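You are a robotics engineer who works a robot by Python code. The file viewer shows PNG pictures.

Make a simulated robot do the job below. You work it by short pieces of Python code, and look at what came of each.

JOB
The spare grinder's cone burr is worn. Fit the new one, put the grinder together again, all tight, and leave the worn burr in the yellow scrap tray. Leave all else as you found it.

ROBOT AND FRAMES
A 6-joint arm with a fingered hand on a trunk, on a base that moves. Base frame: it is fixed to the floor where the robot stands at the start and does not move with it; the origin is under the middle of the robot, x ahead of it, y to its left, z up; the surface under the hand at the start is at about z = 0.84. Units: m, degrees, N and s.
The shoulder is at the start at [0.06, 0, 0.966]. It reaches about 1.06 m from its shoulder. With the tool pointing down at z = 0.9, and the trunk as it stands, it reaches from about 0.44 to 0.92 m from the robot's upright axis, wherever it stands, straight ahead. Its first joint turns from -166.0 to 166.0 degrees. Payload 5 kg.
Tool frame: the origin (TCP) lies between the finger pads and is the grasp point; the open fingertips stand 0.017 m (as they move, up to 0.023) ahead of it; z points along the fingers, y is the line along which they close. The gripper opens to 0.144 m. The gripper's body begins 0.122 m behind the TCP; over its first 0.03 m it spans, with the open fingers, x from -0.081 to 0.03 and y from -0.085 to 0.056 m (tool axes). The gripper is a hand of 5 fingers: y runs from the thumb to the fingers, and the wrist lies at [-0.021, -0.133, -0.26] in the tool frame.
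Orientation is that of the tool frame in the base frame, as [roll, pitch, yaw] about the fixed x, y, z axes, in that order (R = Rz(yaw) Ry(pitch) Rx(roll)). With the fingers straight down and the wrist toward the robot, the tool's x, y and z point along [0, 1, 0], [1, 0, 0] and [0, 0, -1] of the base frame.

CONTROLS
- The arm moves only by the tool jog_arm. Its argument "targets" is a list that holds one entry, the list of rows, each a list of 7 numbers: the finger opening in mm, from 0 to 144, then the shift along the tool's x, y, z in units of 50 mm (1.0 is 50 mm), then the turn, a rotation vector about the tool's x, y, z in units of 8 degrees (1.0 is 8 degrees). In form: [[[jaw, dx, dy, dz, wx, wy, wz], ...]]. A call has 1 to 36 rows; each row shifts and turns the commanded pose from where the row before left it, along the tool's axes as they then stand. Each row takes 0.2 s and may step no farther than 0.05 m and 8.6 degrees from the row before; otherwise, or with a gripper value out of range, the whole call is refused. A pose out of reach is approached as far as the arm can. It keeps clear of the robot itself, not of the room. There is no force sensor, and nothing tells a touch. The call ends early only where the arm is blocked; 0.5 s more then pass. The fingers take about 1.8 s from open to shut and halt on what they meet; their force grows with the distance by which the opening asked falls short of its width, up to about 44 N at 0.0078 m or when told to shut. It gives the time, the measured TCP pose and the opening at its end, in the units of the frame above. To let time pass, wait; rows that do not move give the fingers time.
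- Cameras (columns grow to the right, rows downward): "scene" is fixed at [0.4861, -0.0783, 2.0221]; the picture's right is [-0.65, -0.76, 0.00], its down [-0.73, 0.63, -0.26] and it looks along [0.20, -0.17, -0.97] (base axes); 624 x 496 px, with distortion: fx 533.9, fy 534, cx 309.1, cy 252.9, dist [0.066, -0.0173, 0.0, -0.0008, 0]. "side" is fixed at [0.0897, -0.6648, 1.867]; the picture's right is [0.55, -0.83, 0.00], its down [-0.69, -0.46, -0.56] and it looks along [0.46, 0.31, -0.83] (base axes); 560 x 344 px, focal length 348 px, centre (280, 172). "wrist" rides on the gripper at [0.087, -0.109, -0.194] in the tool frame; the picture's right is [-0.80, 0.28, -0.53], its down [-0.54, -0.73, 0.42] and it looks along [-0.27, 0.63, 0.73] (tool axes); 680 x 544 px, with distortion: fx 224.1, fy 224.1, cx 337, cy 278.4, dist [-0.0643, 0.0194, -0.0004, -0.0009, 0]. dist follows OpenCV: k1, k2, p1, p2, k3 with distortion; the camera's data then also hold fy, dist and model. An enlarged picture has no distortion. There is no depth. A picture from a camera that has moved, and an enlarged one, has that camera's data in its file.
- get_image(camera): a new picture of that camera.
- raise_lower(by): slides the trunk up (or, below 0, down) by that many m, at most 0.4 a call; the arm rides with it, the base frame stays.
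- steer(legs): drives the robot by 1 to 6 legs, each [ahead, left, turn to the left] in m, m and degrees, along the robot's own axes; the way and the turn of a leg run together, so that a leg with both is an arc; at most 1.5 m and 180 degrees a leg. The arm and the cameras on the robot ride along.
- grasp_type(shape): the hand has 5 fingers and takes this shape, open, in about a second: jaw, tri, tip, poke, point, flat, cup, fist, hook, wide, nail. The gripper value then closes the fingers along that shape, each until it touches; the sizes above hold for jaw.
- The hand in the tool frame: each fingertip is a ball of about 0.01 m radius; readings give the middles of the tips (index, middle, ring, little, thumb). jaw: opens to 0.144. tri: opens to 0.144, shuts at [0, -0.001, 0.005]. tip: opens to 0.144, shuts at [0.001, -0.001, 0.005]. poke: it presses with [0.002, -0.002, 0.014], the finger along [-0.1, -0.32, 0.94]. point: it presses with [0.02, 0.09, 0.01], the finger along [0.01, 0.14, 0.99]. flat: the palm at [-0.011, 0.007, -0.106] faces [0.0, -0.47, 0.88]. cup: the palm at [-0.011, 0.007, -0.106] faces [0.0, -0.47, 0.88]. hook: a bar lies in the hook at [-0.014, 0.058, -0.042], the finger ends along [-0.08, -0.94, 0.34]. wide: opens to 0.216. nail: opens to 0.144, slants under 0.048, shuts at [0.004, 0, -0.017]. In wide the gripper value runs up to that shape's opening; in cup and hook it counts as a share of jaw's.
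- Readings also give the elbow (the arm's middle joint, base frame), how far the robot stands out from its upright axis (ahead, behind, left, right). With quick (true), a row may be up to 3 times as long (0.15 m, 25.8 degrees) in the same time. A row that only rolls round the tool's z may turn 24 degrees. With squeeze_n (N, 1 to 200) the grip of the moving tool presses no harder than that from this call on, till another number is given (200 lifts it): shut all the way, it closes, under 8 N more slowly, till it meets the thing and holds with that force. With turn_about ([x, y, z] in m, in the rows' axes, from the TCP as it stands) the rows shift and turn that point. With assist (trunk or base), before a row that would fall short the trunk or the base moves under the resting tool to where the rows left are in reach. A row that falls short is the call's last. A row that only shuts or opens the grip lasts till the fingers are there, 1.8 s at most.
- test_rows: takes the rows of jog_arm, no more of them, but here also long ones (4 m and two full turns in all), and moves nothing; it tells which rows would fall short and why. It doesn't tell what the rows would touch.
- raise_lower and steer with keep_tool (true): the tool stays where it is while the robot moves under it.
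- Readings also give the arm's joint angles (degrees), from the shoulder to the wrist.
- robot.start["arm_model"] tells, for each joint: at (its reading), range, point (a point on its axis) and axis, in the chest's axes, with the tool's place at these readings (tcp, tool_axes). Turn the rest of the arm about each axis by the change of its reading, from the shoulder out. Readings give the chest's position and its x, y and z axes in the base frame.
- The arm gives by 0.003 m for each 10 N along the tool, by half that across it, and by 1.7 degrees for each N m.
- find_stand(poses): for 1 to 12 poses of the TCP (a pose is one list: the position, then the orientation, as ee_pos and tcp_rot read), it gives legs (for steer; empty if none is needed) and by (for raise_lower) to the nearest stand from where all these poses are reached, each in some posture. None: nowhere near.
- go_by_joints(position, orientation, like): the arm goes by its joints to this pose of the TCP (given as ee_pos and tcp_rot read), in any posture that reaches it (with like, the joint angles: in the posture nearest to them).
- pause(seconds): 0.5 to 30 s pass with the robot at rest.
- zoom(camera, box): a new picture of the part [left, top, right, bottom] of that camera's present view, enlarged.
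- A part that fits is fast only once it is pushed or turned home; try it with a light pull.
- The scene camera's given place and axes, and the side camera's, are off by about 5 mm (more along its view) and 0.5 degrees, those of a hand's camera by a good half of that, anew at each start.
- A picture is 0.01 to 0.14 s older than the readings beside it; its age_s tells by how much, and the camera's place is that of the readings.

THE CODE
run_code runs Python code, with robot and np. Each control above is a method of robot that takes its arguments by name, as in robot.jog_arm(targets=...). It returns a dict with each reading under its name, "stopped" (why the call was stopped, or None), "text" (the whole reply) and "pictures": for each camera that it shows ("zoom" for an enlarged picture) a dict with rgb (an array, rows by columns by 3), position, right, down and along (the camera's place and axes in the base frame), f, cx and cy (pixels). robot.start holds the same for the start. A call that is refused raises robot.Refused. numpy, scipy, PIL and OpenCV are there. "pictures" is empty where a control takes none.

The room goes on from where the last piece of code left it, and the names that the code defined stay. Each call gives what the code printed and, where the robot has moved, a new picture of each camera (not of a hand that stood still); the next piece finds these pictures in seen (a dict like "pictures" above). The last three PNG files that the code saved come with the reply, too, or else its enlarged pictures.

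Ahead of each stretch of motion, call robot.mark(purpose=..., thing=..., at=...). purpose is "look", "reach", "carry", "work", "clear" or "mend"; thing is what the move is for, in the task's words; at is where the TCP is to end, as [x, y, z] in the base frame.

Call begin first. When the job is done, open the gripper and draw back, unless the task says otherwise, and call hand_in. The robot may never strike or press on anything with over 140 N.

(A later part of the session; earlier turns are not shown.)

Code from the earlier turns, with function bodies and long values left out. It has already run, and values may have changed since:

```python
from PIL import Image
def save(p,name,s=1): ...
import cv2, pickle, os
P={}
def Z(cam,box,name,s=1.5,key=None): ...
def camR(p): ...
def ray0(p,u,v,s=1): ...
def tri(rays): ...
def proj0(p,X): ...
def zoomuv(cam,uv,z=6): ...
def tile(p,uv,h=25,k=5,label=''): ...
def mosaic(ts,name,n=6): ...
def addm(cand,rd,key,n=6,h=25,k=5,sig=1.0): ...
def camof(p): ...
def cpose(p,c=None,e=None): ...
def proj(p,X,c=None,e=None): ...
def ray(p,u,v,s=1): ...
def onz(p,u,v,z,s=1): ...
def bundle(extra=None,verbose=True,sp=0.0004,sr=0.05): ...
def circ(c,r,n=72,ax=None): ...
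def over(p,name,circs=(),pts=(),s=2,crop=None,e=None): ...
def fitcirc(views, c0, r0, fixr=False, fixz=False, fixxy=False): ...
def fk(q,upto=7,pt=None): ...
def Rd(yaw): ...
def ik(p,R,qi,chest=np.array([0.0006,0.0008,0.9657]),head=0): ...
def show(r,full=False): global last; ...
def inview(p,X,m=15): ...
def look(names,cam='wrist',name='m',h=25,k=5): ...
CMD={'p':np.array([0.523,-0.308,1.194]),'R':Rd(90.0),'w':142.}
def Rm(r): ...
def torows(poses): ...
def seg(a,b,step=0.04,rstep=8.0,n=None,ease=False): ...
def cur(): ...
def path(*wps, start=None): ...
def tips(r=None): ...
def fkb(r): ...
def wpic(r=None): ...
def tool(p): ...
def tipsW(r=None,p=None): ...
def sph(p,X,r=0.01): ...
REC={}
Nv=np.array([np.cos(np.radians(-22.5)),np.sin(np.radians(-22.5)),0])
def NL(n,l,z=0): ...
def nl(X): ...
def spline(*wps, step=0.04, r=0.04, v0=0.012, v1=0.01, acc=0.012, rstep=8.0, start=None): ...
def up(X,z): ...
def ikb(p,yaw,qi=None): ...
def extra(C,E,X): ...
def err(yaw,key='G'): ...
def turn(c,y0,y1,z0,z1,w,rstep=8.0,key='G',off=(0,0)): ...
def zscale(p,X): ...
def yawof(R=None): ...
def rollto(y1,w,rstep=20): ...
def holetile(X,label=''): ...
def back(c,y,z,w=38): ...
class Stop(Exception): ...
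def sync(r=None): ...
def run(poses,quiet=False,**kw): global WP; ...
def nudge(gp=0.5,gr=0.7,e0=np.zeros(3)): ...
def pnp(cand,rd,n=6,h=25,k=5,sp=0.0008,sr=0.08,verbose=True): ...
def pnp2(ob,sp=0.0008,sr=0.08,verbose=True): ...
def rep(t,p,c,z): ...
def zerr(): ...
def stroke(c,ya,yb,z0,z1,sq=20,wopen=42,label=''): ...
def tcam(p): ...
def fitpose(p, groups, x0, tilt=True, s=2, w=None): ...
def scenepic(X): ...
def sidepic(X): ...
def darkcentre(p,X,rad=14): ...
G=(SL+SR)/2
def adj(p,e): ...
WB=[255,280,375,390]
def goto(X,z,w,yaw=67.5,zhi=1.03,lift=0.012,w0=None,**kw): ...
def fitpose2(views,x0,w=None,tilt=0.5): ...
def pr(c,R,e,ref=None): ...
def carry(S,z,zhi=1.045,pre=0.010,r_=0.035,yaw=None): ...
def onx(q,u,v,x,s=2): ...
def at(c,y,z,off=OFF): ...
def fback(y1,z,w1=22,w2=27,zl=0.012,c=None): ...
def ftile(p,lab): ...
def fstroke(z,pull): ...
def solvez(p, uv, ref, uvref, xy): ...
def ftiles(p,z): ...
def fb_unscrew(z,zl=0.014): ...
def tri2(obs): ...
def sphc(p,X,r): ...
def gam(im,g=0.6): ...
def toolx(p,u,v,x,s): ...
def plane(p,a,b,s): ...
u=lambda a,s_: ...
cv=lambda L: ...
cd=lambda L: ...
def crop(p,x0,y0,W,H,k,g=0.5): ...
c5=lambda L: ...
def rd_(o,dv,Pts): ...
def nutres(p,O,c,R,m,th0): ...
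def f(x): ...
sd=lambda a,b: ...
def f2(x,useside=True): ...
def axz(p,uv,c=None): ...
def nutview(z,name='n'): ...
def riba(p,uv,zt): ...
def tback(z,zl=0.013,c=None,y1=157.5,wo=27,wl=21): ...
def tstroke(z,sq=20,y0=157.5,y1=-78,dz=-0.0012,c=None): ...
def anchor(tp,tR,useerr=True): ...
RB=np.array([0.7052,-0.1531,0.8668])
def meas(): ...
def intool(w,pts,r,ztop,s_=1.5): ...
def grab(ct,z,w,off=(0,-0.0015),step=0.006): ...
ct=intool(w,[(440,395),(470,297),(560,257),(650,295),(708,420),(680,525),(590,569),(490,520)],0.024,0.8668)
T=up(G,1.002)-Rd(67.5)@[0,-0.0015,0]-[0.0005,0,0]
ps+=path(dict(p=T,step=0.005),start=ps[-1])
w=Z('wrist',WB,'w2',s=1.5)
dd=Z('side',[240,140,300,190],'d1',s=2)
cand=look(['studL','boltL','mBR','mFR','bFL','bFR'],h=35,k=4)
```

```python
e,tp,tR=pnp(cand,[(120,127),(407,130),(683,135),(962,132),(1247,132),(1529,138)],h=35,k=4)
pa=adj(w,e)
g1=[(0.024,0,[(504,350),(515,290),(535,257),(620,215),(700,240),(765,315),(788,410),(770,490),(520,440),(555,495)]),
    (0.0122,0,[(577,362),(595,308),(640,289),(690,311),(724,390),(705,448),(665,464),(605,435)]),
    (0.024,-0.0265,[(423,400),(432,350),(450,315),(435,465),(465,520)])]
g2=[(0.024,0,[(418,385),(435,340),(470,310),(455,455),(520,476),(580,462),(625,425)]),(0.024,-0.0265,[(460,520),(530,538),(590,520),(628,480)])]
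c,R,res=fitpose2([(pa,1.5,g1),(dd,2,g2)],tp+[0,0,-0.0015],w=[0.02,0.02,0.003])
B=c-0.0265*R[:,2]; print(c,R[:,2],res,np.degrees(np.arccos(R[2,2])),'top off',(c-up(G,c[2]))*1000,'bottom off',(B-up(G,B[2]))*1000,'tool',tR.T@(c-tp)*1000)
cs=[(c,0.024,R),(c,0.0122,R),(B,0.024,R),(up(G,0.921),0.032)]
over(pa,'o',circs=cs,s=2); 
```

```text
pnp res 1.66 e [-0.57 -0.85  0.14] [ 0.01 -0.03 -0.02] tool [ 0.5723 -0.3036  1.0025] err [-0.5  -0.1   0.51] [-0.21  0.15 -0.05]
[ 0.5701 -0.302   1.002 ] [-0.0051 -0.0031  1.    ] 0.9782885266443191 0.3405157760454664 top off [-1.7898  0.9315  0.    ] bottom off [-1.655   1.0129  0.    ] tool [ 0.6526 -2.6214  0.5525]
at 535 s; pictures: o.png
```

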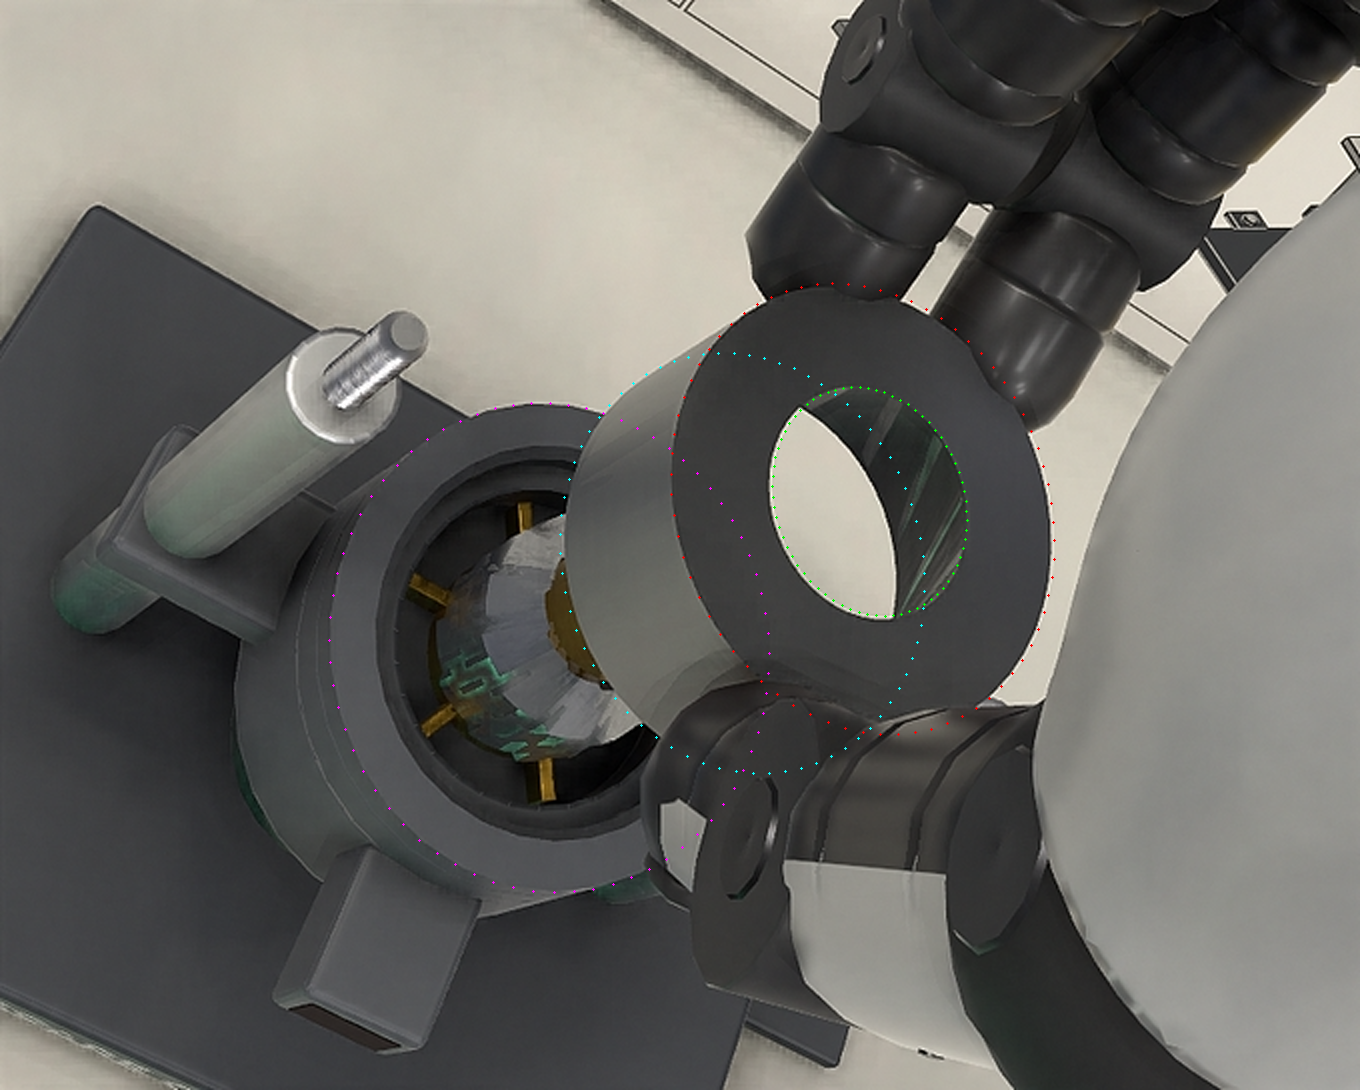

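```python
it=tR.T@(c-tp); it=it+np.array([-0.00015,0.00025,0.0004])
robot.mark(purpose='carry',thing='ring burr',at=[0.5738,-0.3043,0.943])
p0=CMD['p']+[0.0015,-0.0007,0]
run(path(dict(p=p0+[0,0,-0.008],n=2),dict(p=p0+[0,0,-0.040],step=0.007),dict(p=p0+[0,0,-0.0495],step=0.005)))
w=Z('wrist',WB,'w2',s=1.5); dd=Z('side',[240,150,300,200],'d1',s=2)
cand=look(['studL','boltL','mBR','mFR','bFL','feed'],h=35,k=4)
```

```text
t 536.9 pos [0.5734, -0.3036, 0.9527] rot [-179.7, 0.2, 67.3] w 0.0376 stop None
   ee err [-0.9  0.6  0.2] cam err [-1.7  0.5 -0.4] deg [-0.29  0.32 -0.13] q [47.2, -4.1, 0.0, 114.7, 12.5, 43.6, -50.8] chest [0.1027, 0.0291, 0.9652]
tips [[12.4, 25.8, 5.1], [-12.0, 26.0, 6.3], [0.8, -35.4, 3.8]]
at 537 s; pictures: scene, wrist, side, w2.png, d1.png, m.png
```

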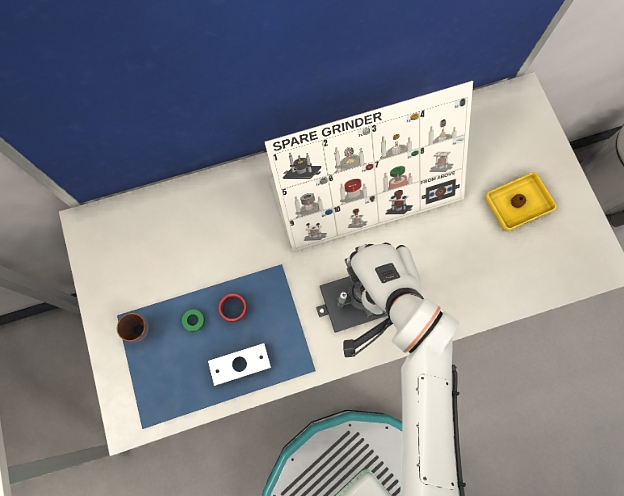

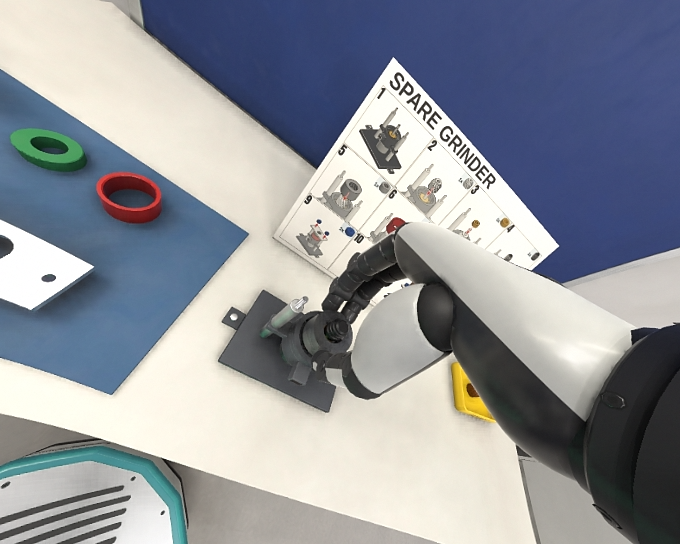

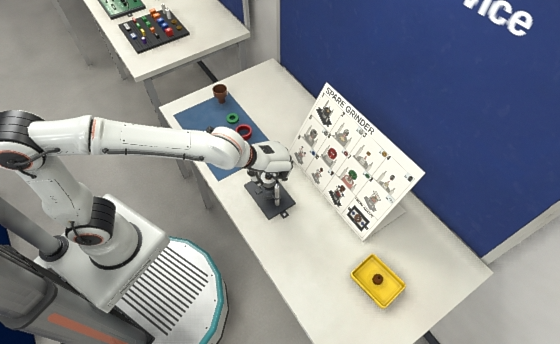

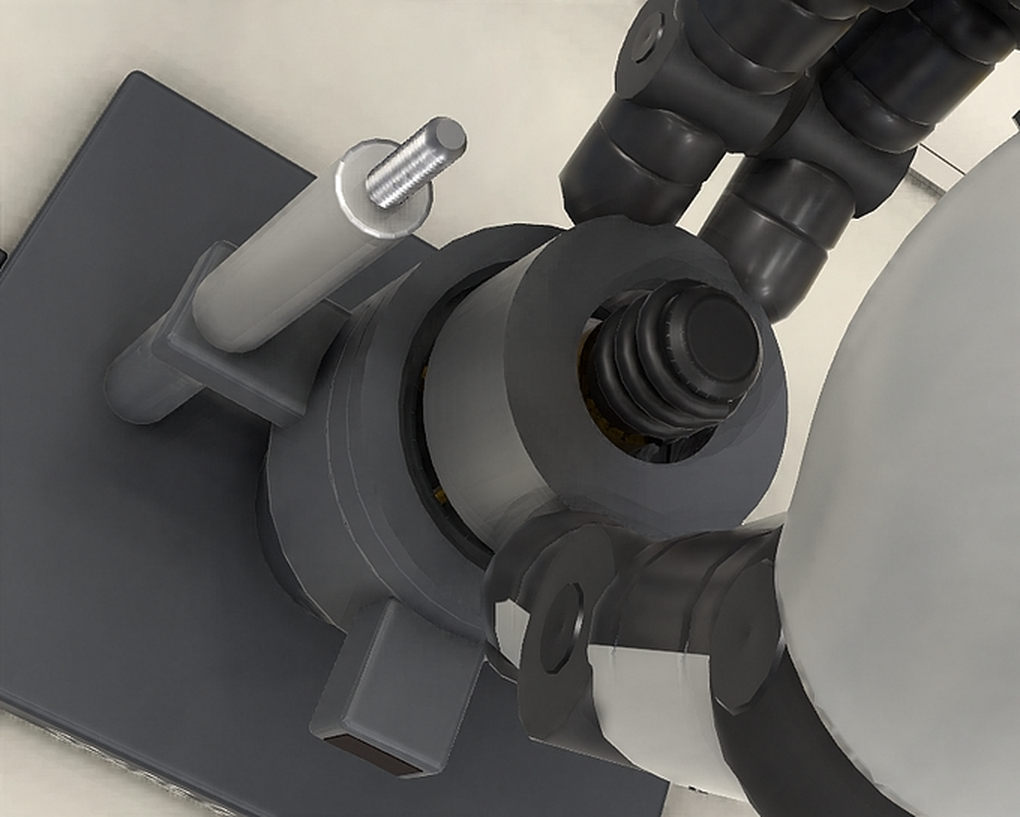

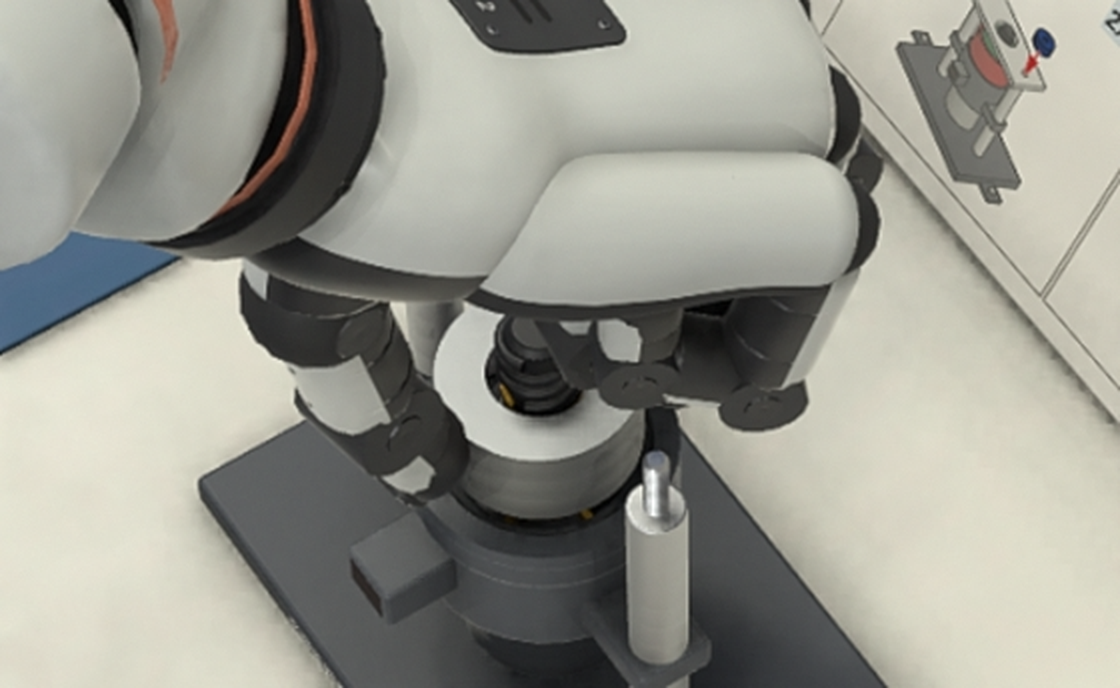

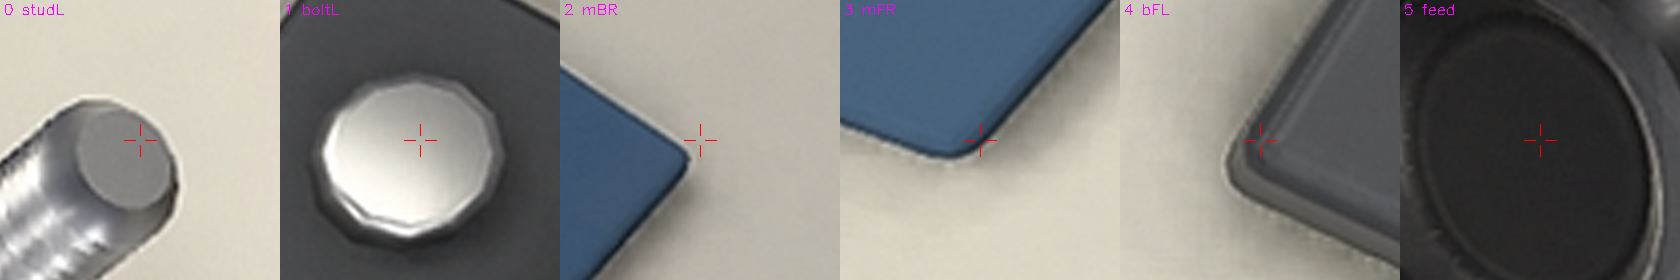

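```python
e,tp,tR=pnp(cand,[(124,160),(412,153),(690,160),(955,160),(1243,160),None],h=35,k=4)
c=tp+tR@it; off=c-up(G,c[2]); print(c,off*1000)
p0=CMD['p']-[off[0]*0.8,off[1]*0.8,0]; dz=0.9421-c[2]
run(path(dict(p=p0+[0,0,-0.002],n=1),dict(p=p0+[0,0,dz-0.003],step=0.0025),dict(n=1)))
w=Z('wrist',WB,'w2',s=1.5); dd=Z('side',[240,150,300,200],'d1',s=2)
cand=look(['studL','boltL','mBR','mFR','bFL','feed'],h=35,k=4)
```

```text
pnp res 1.59 e [ 0.29 -0.35  0.43] [-0.04 -0.09  0.07] tool [ 0.5734 -0.3041  0.9528] err [-0.91  0.09  0.25] [-0.32  0.23 -0.07]
[ 0.5714 -0.3028  0.9518] [-0.5268  0.1805  0.    ]
t 538.4 pos [0.5736, -0.3046, 0.9437] rot [179.9, 0.4, 67.4] w 0.0362 stop None
   ee err [-1.1 -0.2  3.9] cam err [-1.  -1.2  2.1] deg [-0.41 -0.1  -0.13] q [47.2, -3.7, 0.0, 115.7, 14.1, 41.7, -51.5] chest [0.1025, 0.0293, 0.9654]
tips [[13.0, 25.9, 6.4], [-12.9, 25.7, 5.9], [-1.1, -35.1, 3.9]]
at 538 s; pictures: scene, wrist, side, w2.png, d1.png, m.png
```

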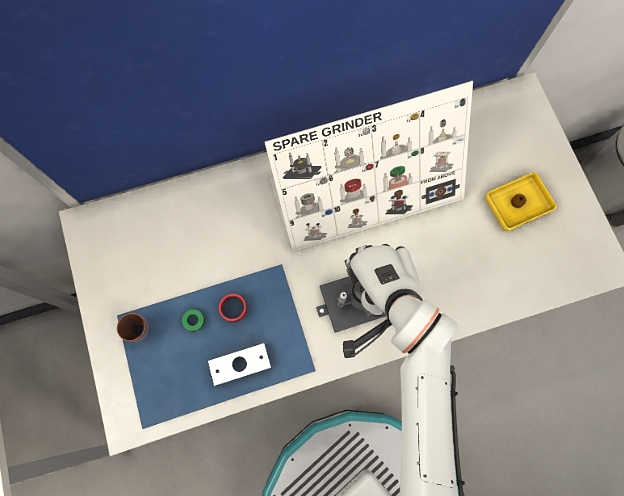

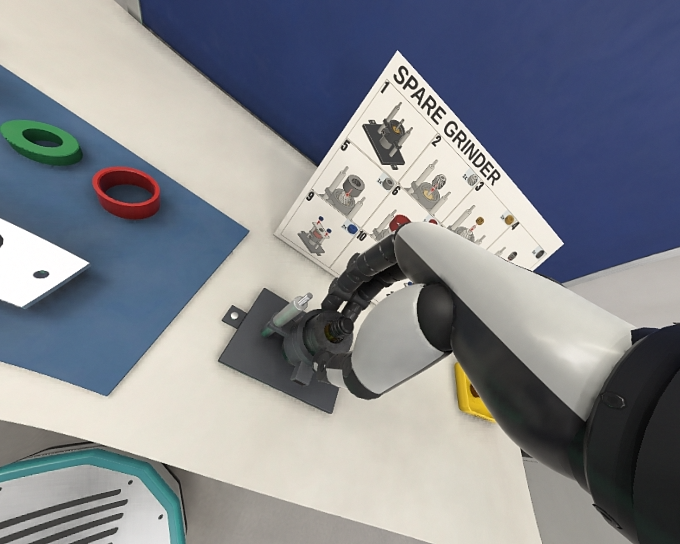

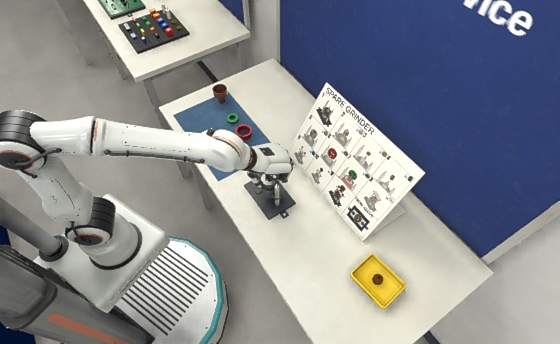

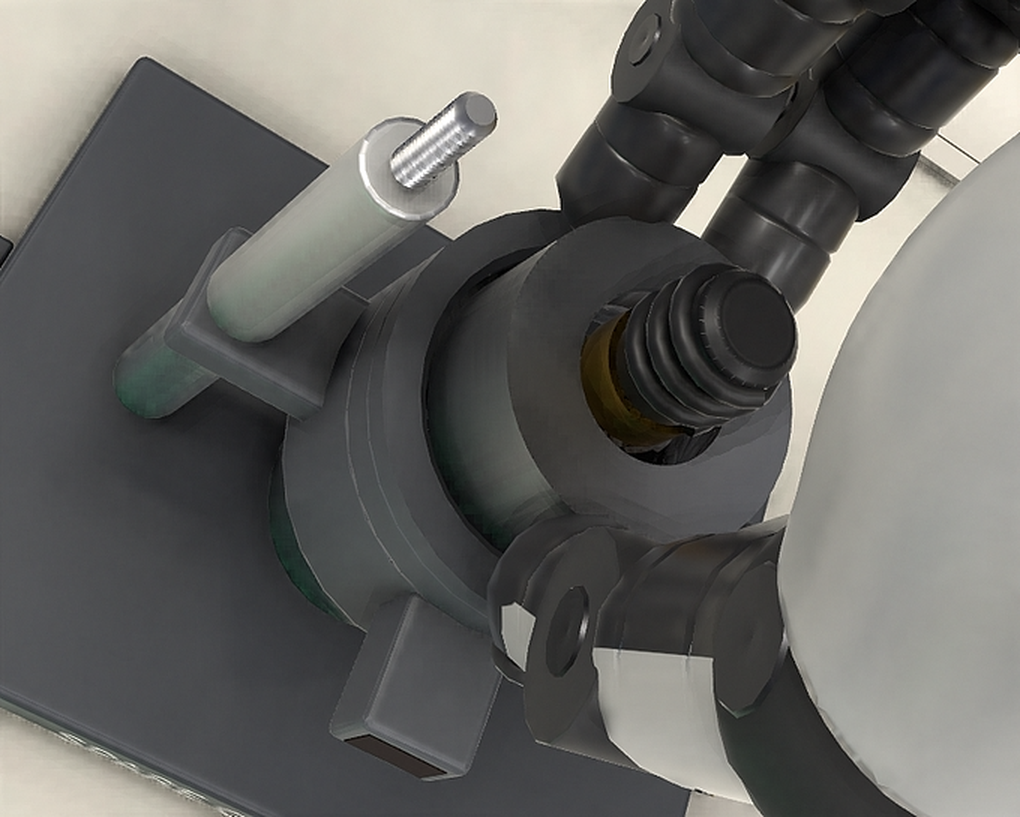

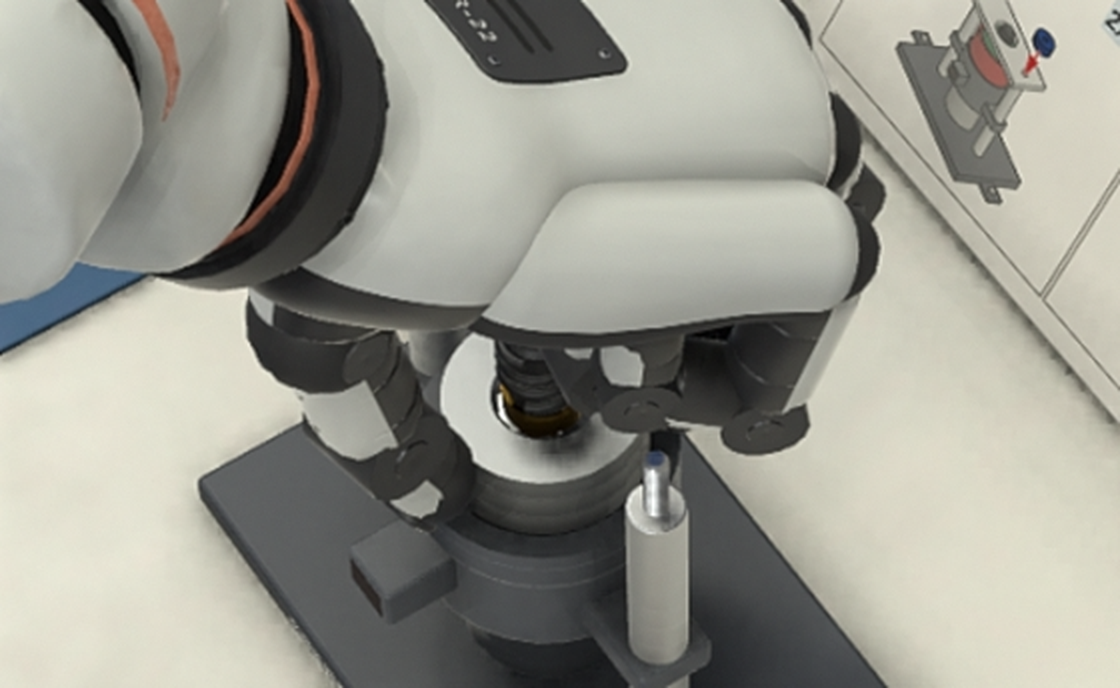

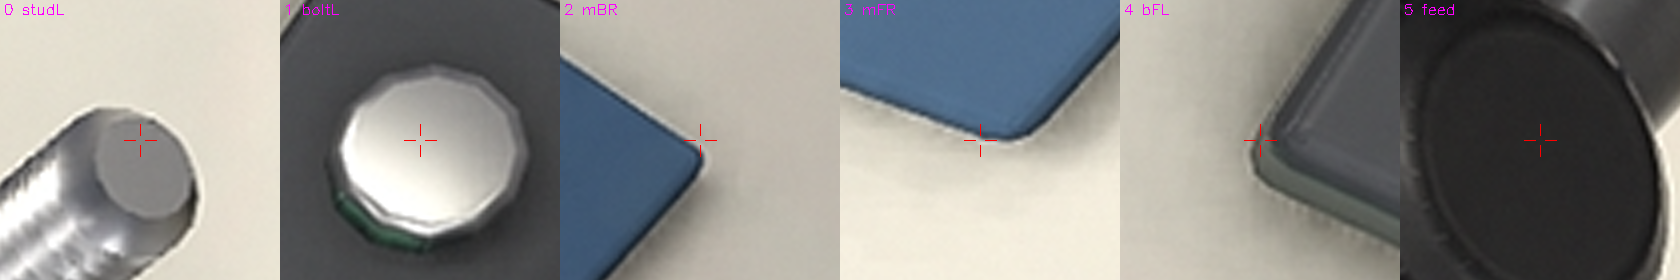

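```python
e,tp,tR=pnp(cand,[(143,167),(433,148),(704,160),(1008,143),(1268,150),None],h=35,k=4)
pa=adj(w,e)
def ringz(p,pts,r,s_):
    c,r_,res=fitcirc([(p,pts,s_)],up(G,0.942),r,fixr=True,fixxy=True); return round(c[2],4),round(res,2)
print(ringz(pa,[(507,350),(520,285),(540,257),(622,216),(703,240),(792,410),(775,490),(525,440),(558,495)],0.024,1.5))
a=over(pa,None,circs=[(up(G,0.9421),0.024),(up(G,0.921),0.032)],s=1.6,crop=[350,60,950,700]); q=REC['ring']['pic']; b=over(q,None,s=1.6,crop=[350,60,950,700])
Image.fromarray(gam(np.hstack([a,b]),0.7)).save('o.png')
RC=np.array([0.738,-0.072,0.8643]); s=scenepic(RC); Image.fromarray(over(s,None,circs=[(RC,0.0296),(RC,0.0254),(np.array([0.773,0.010,0.854]),0.024)],s=2)).save('o2.png')
```

```text
pnp res 1.65 e [0.24 0.76 1.29] [-0.03  0.01  0.05] tool [ 0.5741 -0.3048  0.9432] err [-0.62 -0.45  3.45] [-0.44 -0.09 -0.07]
(np.float64(0.9435), np.float64(0.79))
at 538 s; pictures: o.png, o2.png
```

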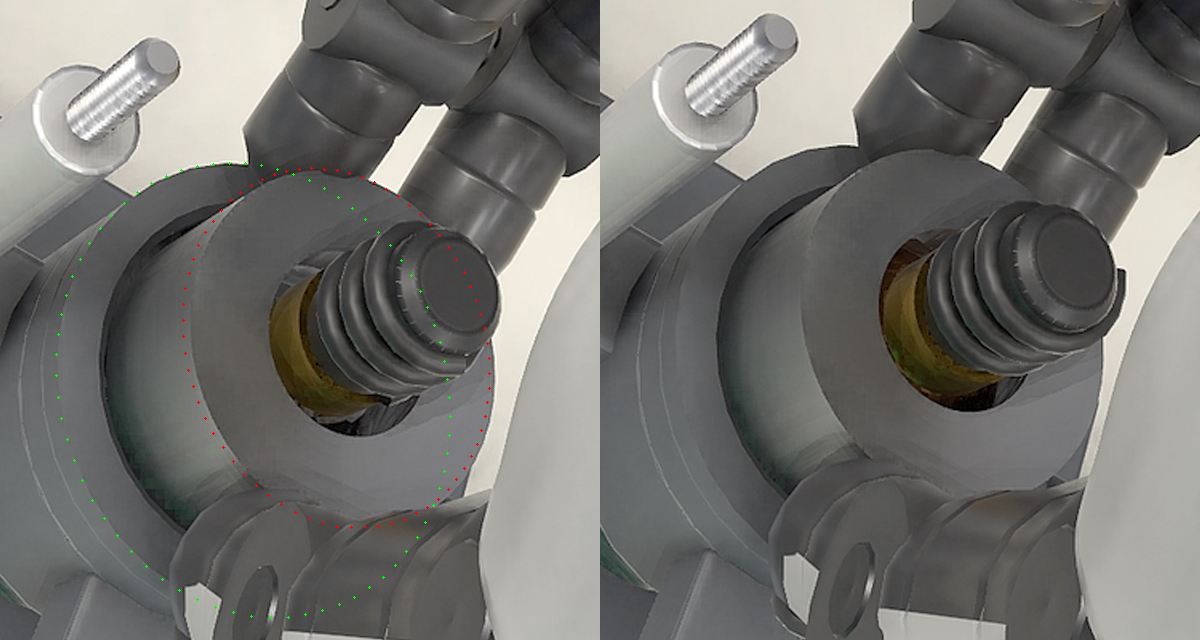

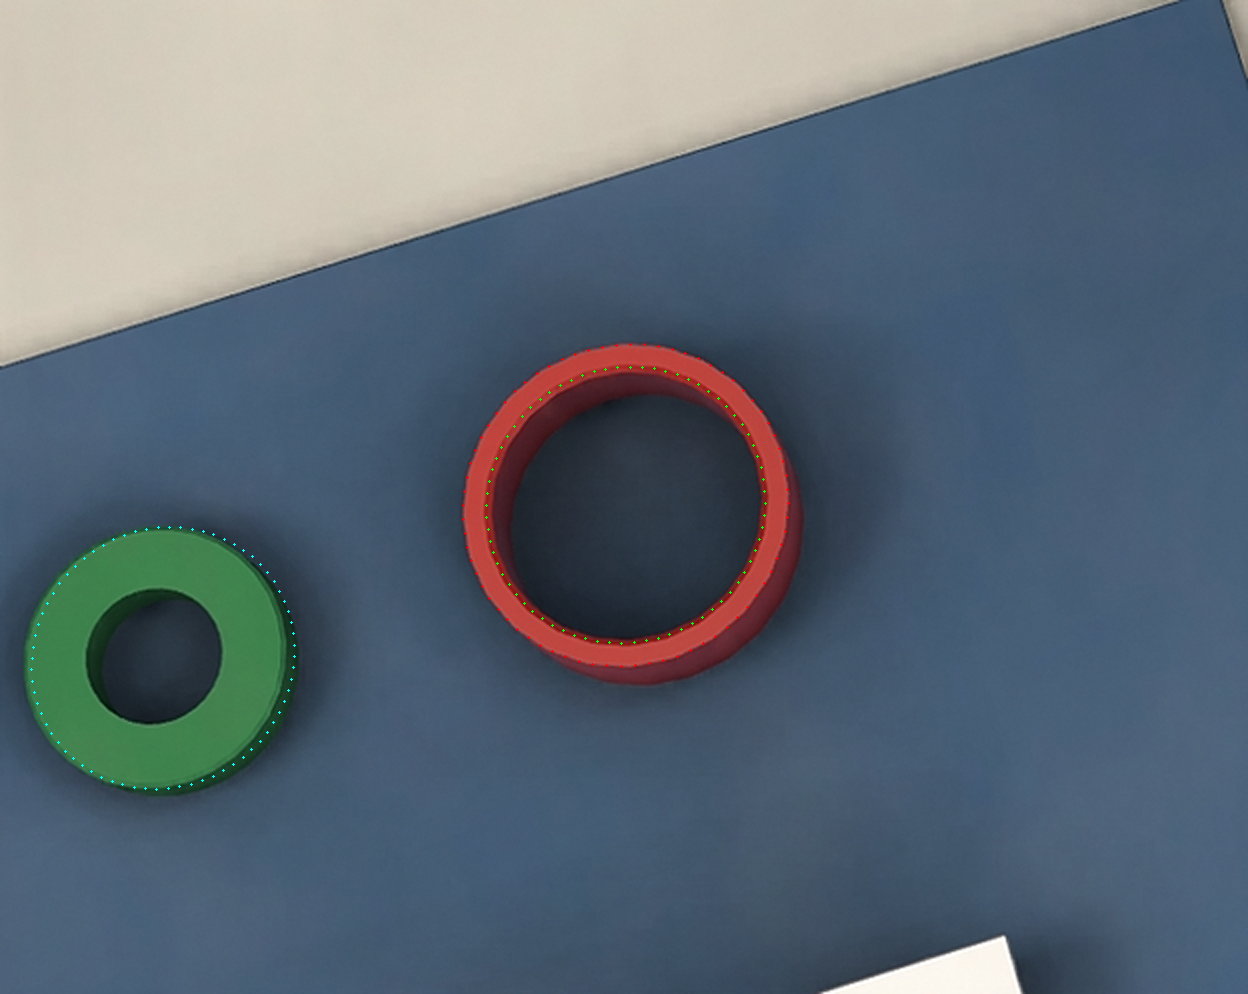

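```python
robot.mark(purpose="clear",thing="ring burr",at=[0.574,-0.305,0.975])
p0,R0,_=cur()
ps=[(p0+[0,0,0.0015],R0,0),(p0+[0,0,0.003],R0,58)]
ps+=path(dict(p=p0+[0,0,0.004],w=60,n=2),dict(p=p0+[0,0,0.040],step=0.012),start=ps[-1])
r=run(ps)
w=Z('wrist',[230,230,430,390],'a',1.5)
s=Z('scene',[310,250,414,340],'b',1.5)
d=Z('side',[240,145,300,190],'c',1.5)
cand=look(['studL','studR','boltL','boltR','feed','bFL','bFR'],h=35,k=4)
```

```text
t 541.1 pos [0.5744, -0.3058, 0.9815] rot [-179.9, 0.3, 67.4] w 0.0581 stop None
   ee err [-0.3 -1.4  1.7] cam err [ 0.2 -0.7  1.5] deg [-0.24  0.06 -0.12] q [47.1, -5.0, 0.0, 111.6, 9.4, 47.7, -49.5] chest [0.1027, 0.0292, 0.9652]
tips [[13.0, 38.4, 6.6], [-12.2, 39.7, 7.2], [-0.4, -41.4, 3.6]]
at 541 s; pictures: scene, wrist, side, b.png, c.png, m.png
```

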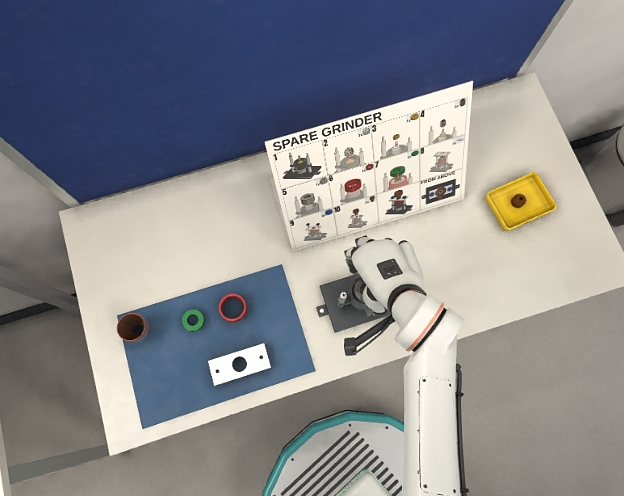

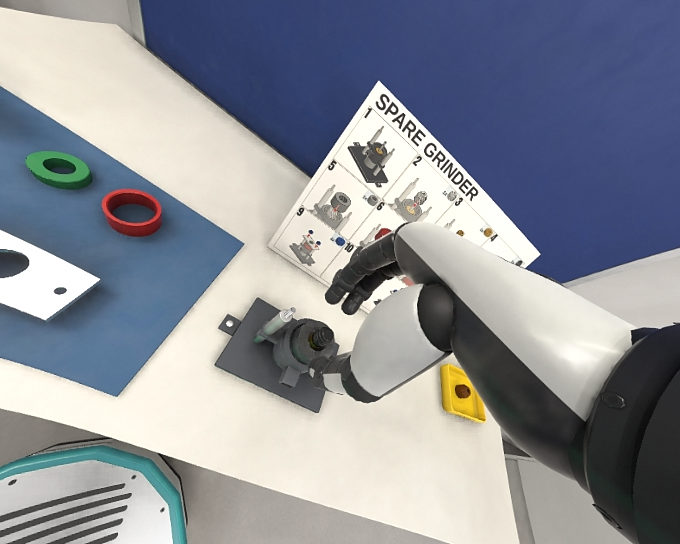

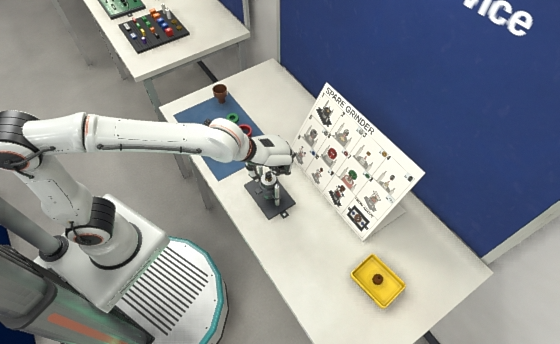

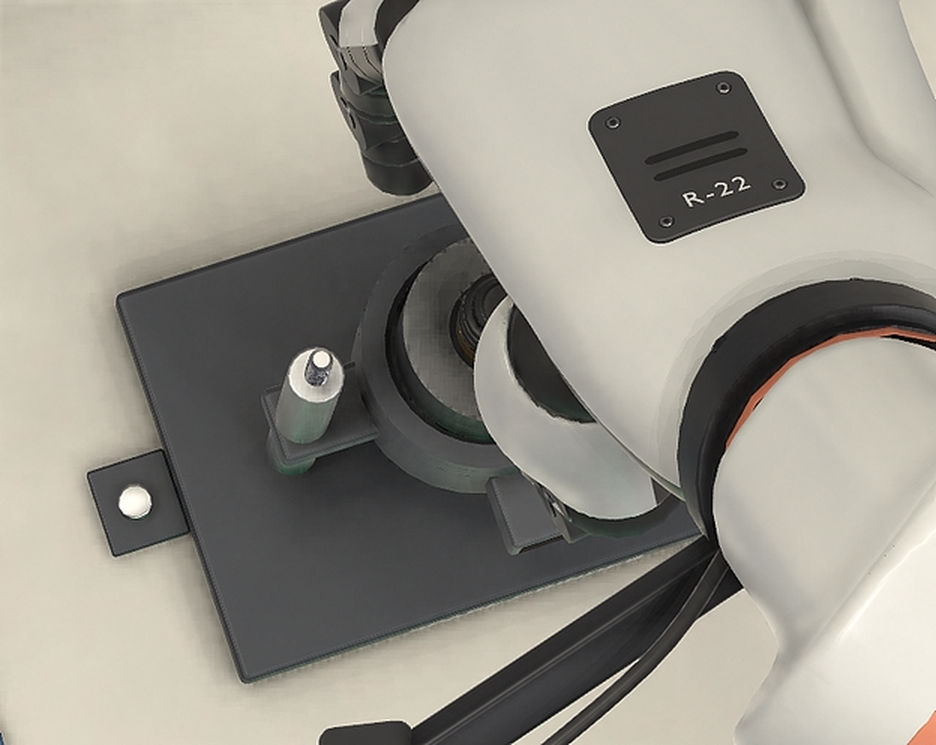

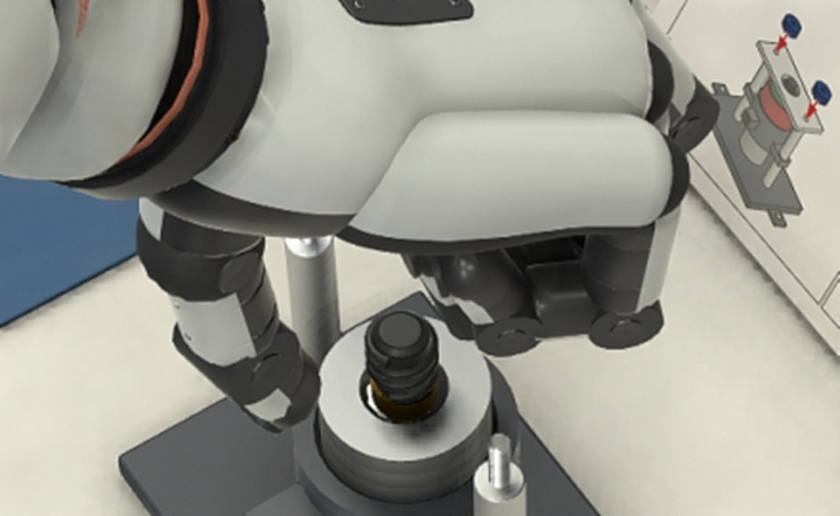

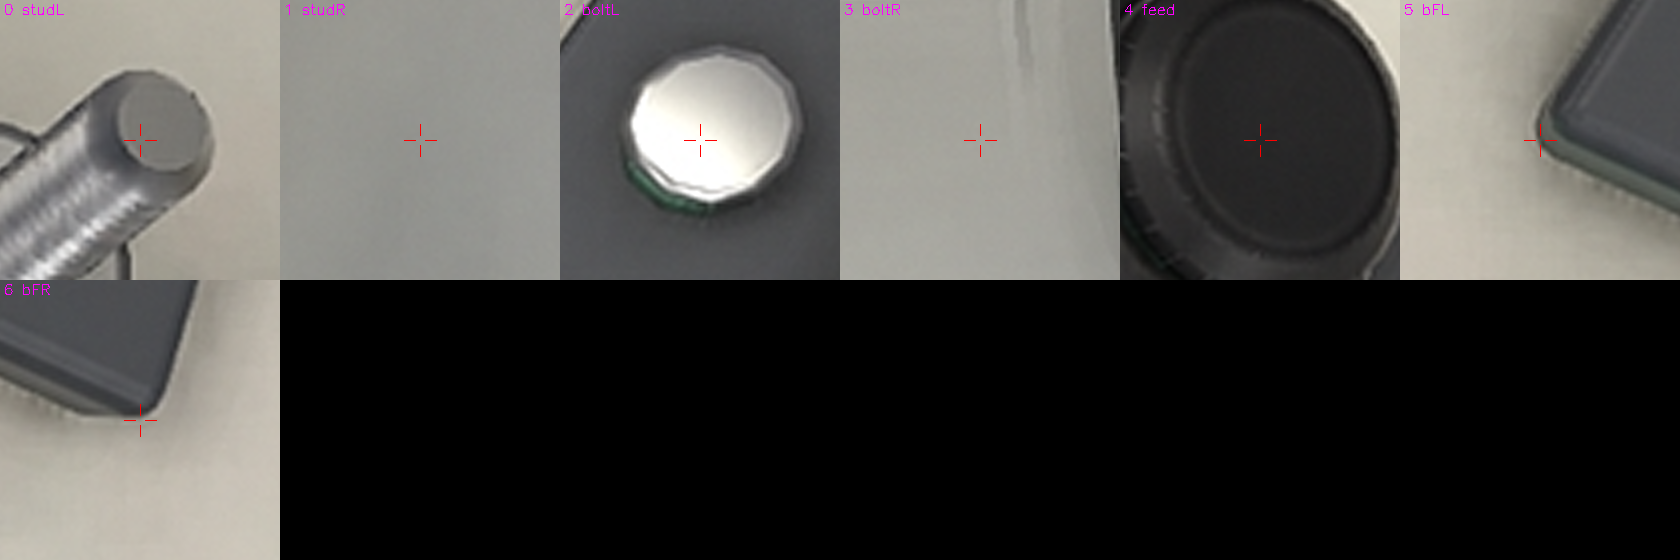

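```python
e,tp,tR=pnp(cand,[(160,125),None,(711,123),None,None,None,None],h=35,k=4)
for k in ['d5','s5']:
    p=P[k]; print(k,p['rgb'].shape,p['f'],p['cx'],p['cy'])
print(d['rgb'].shape,d['f'],d['cx'],d['cy']); print(s['rgb'].shape,s['f'],s['cx'],s['cy'])
def sameview(cam,key):
    p=P[key]; return p
save(P['d5'],'a.png',1.5); save(P['s5'],'b.png',1.5)
```

```text
pnp res 0.75 e [-0.25  0.51 -0.74] [-0.02  0.08  0.01] tool [ 0.5745 -0.3046  0.9805] err [-0.28 -0.23  0.75] [-0.26  0.14 -0.11]
d5 (344, 560, 3) 2394.7 348.8 151.4
s5 (497, 624, 3) 2951.1 20.2 15.9
(344, 560, 3) 2660.7 356.4 206.4
(497, 624, 3) 2951.1 20.2 15.9
at 541 s; pictures: a.png, b.png
```

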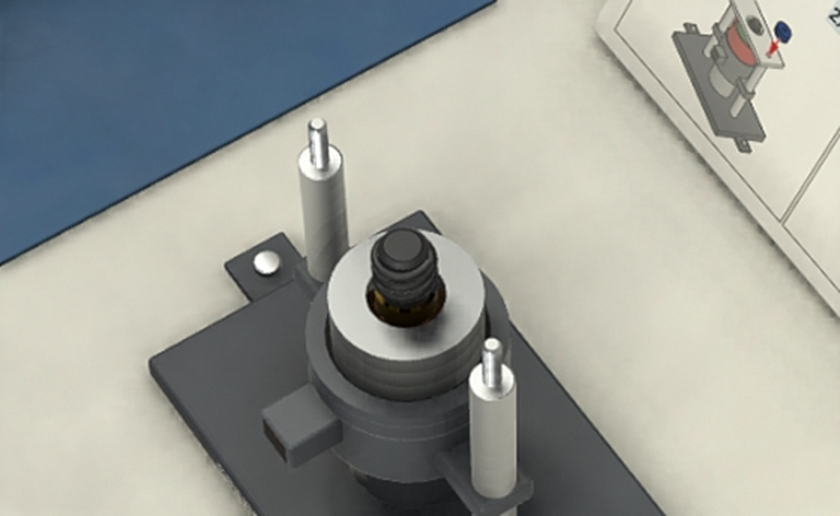

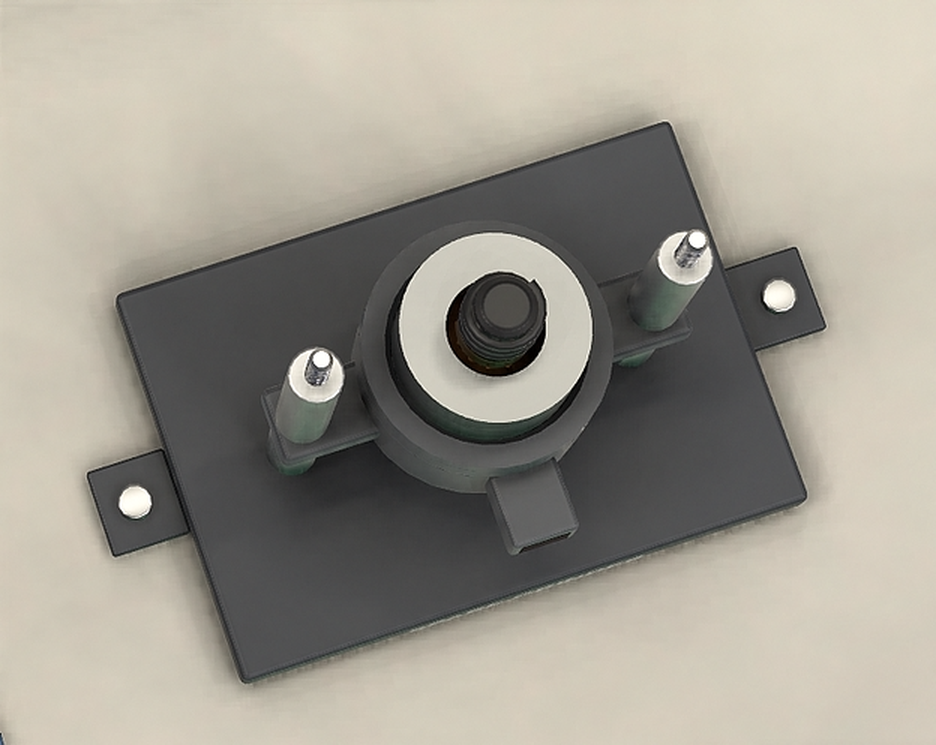

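```python
def warp(p,q):
    # image p as seen with camera of q (same fixed camera)
    Kp=np.array([[p['f'],0,p['cx']],[0,p['f'],p['cy']],[0,0,1]]);Kq=np.array([[q['f'],0,q['cx']],[0,q['f'],q['cy']],[0,0,1]])
    Rp=np.array([p['right'],p['down'],p['along']]);Rq=np.array([q['right'],q['down'],q['along']])
    H=Kq@Rq@Rp.T@np.linalg.inv(Kp); h,w=q['rgb'].shape[:2]
    return cv2.warpPerspective(np.asarray(p['rgb']).astype('uint8'),H,(w,h),flags=cv2.INTER_CUBIC)
def cmp(p,q,box,k,name,g=0.7):
    a=warp(p,q); b=np.asarray(q['rgb']).astype('uint8'); l,t,r_,bb=box
    f=lambda x: cv2.resize((255*(x[t:bb,l:r_]/255.)**g).astype('uint8'),None,fx=k,fy=k,interpolation=cv2.INTER_CUBIC)
    A,B=f(a),f(b); C=np.dstack([A.mean(2),B.mean(2),B.mean(2)]).astype('uint8')
    Image.fromarray(np.hstack([A,B,C])).save(name+'.png')
cmp(P['d5'],d,[190,195,350,344],3.5,'a')
cmp(P['s5'],s,[230,130,350,340],4,'b')
```

```text
at 541 s; pictures: a.png, b.png
```

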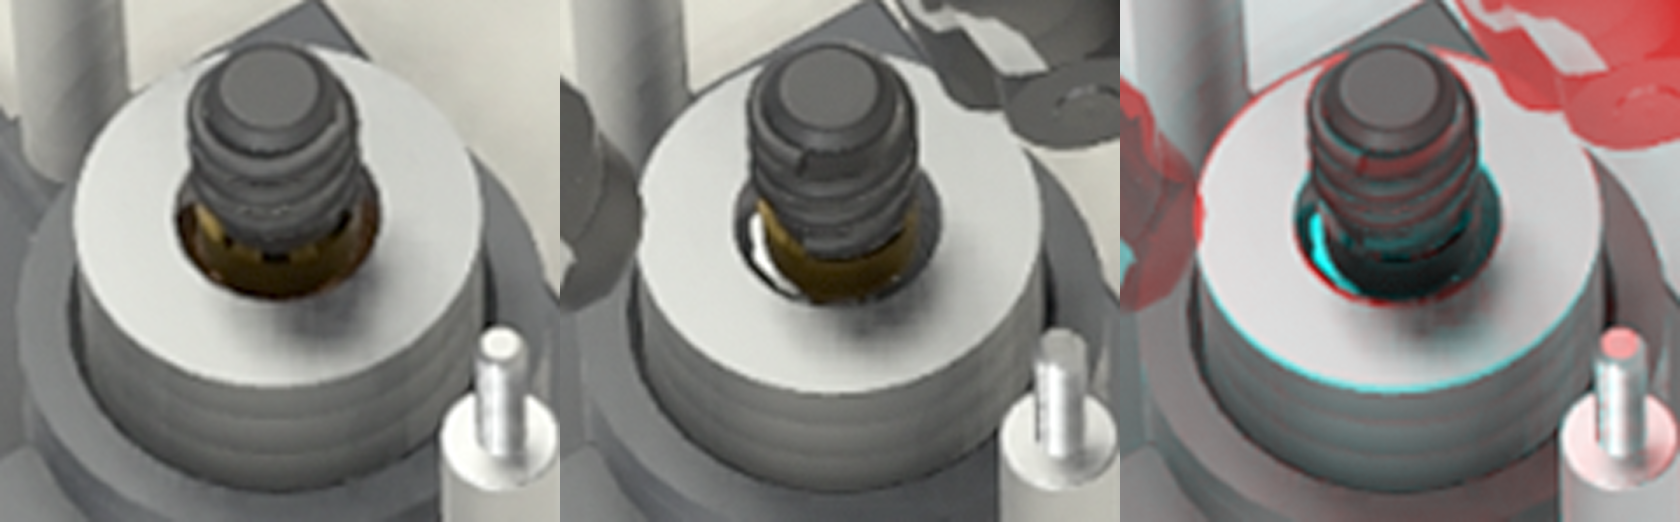

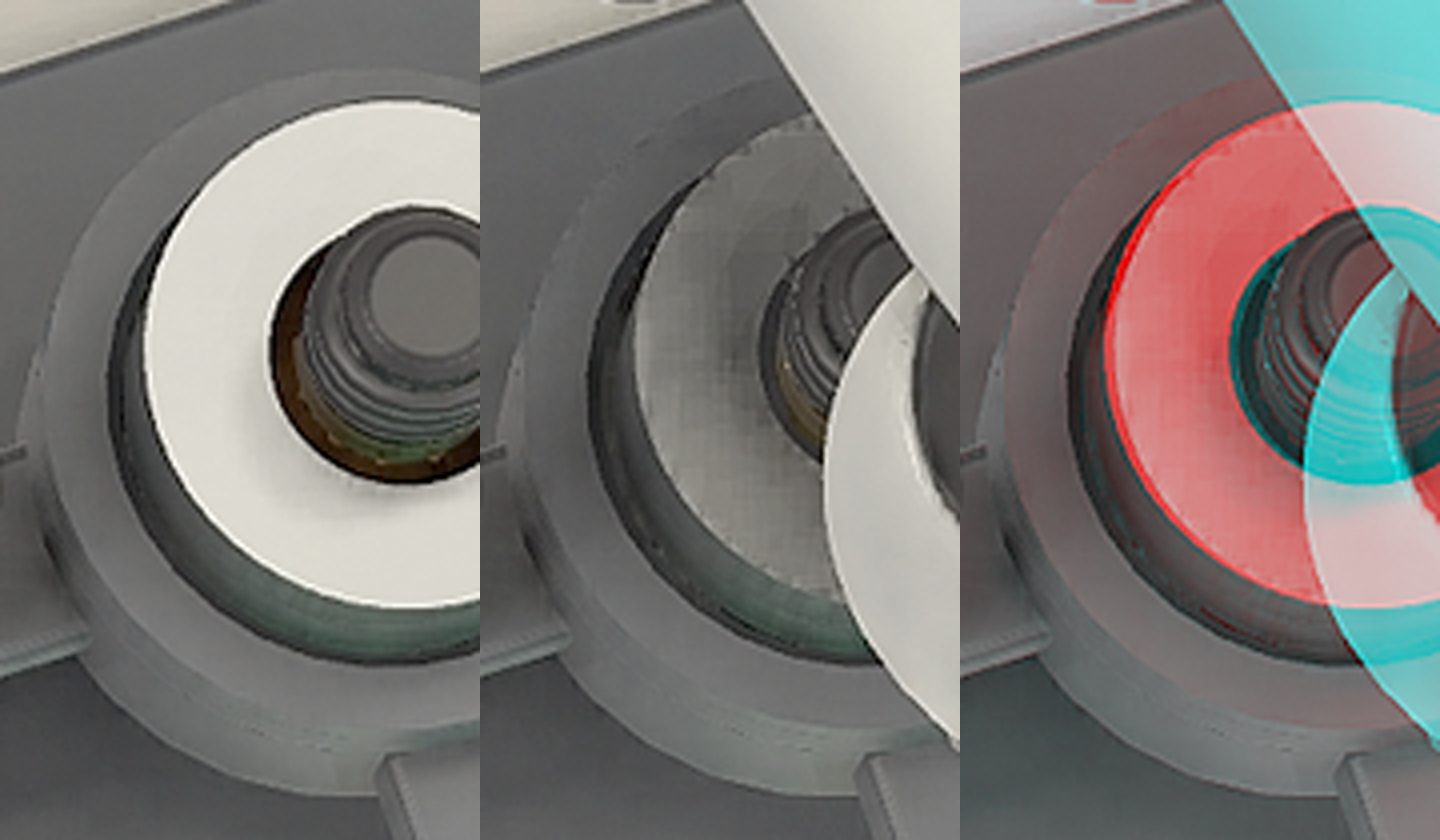

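```python
anchor(tp,tR)
RC=np.array([0.738,-0.072])
robot.mark(purpose="reach",thing="red collar",at=[0.738,-0.072,0.863])
ps=spline((up(CMD['p'],1.03),67.5,66),(up(RC+0.0015*Nv[:2],0.99),67.5,74),(up(RC+0.0015*Nv[:2],0.893),67.5,74),r=0.045)
r=run(ps)
w=Z('wrist',[255,260,405,400],'a',1.5)
s=scenepic(up(RC,0.86)); save(s,'b.png',1.5)
```

```text
t 544.1 pos [0.7393, -0.073, 0.8946] rot [-180.0, -0.3, 67.4] w 0.0729 stop None
   ee err [-0.1 -0.4  1.6] cam err [0.7 0.6 0.3] deg [ 0.17 -0.13 -0.03] q [9.3, 5.1, 0.0, 113.2, -25.7, 30.6, 19.2] chest [0.1031, 0.0297, 0.9653]
tips [[11.4, 47.5, 6.4], [-11.9, 47.6, 6.1], [0.5, -48.8, 3.8]]
at 544 s; pictures: scene, wrist, side, a.png, b.png
```

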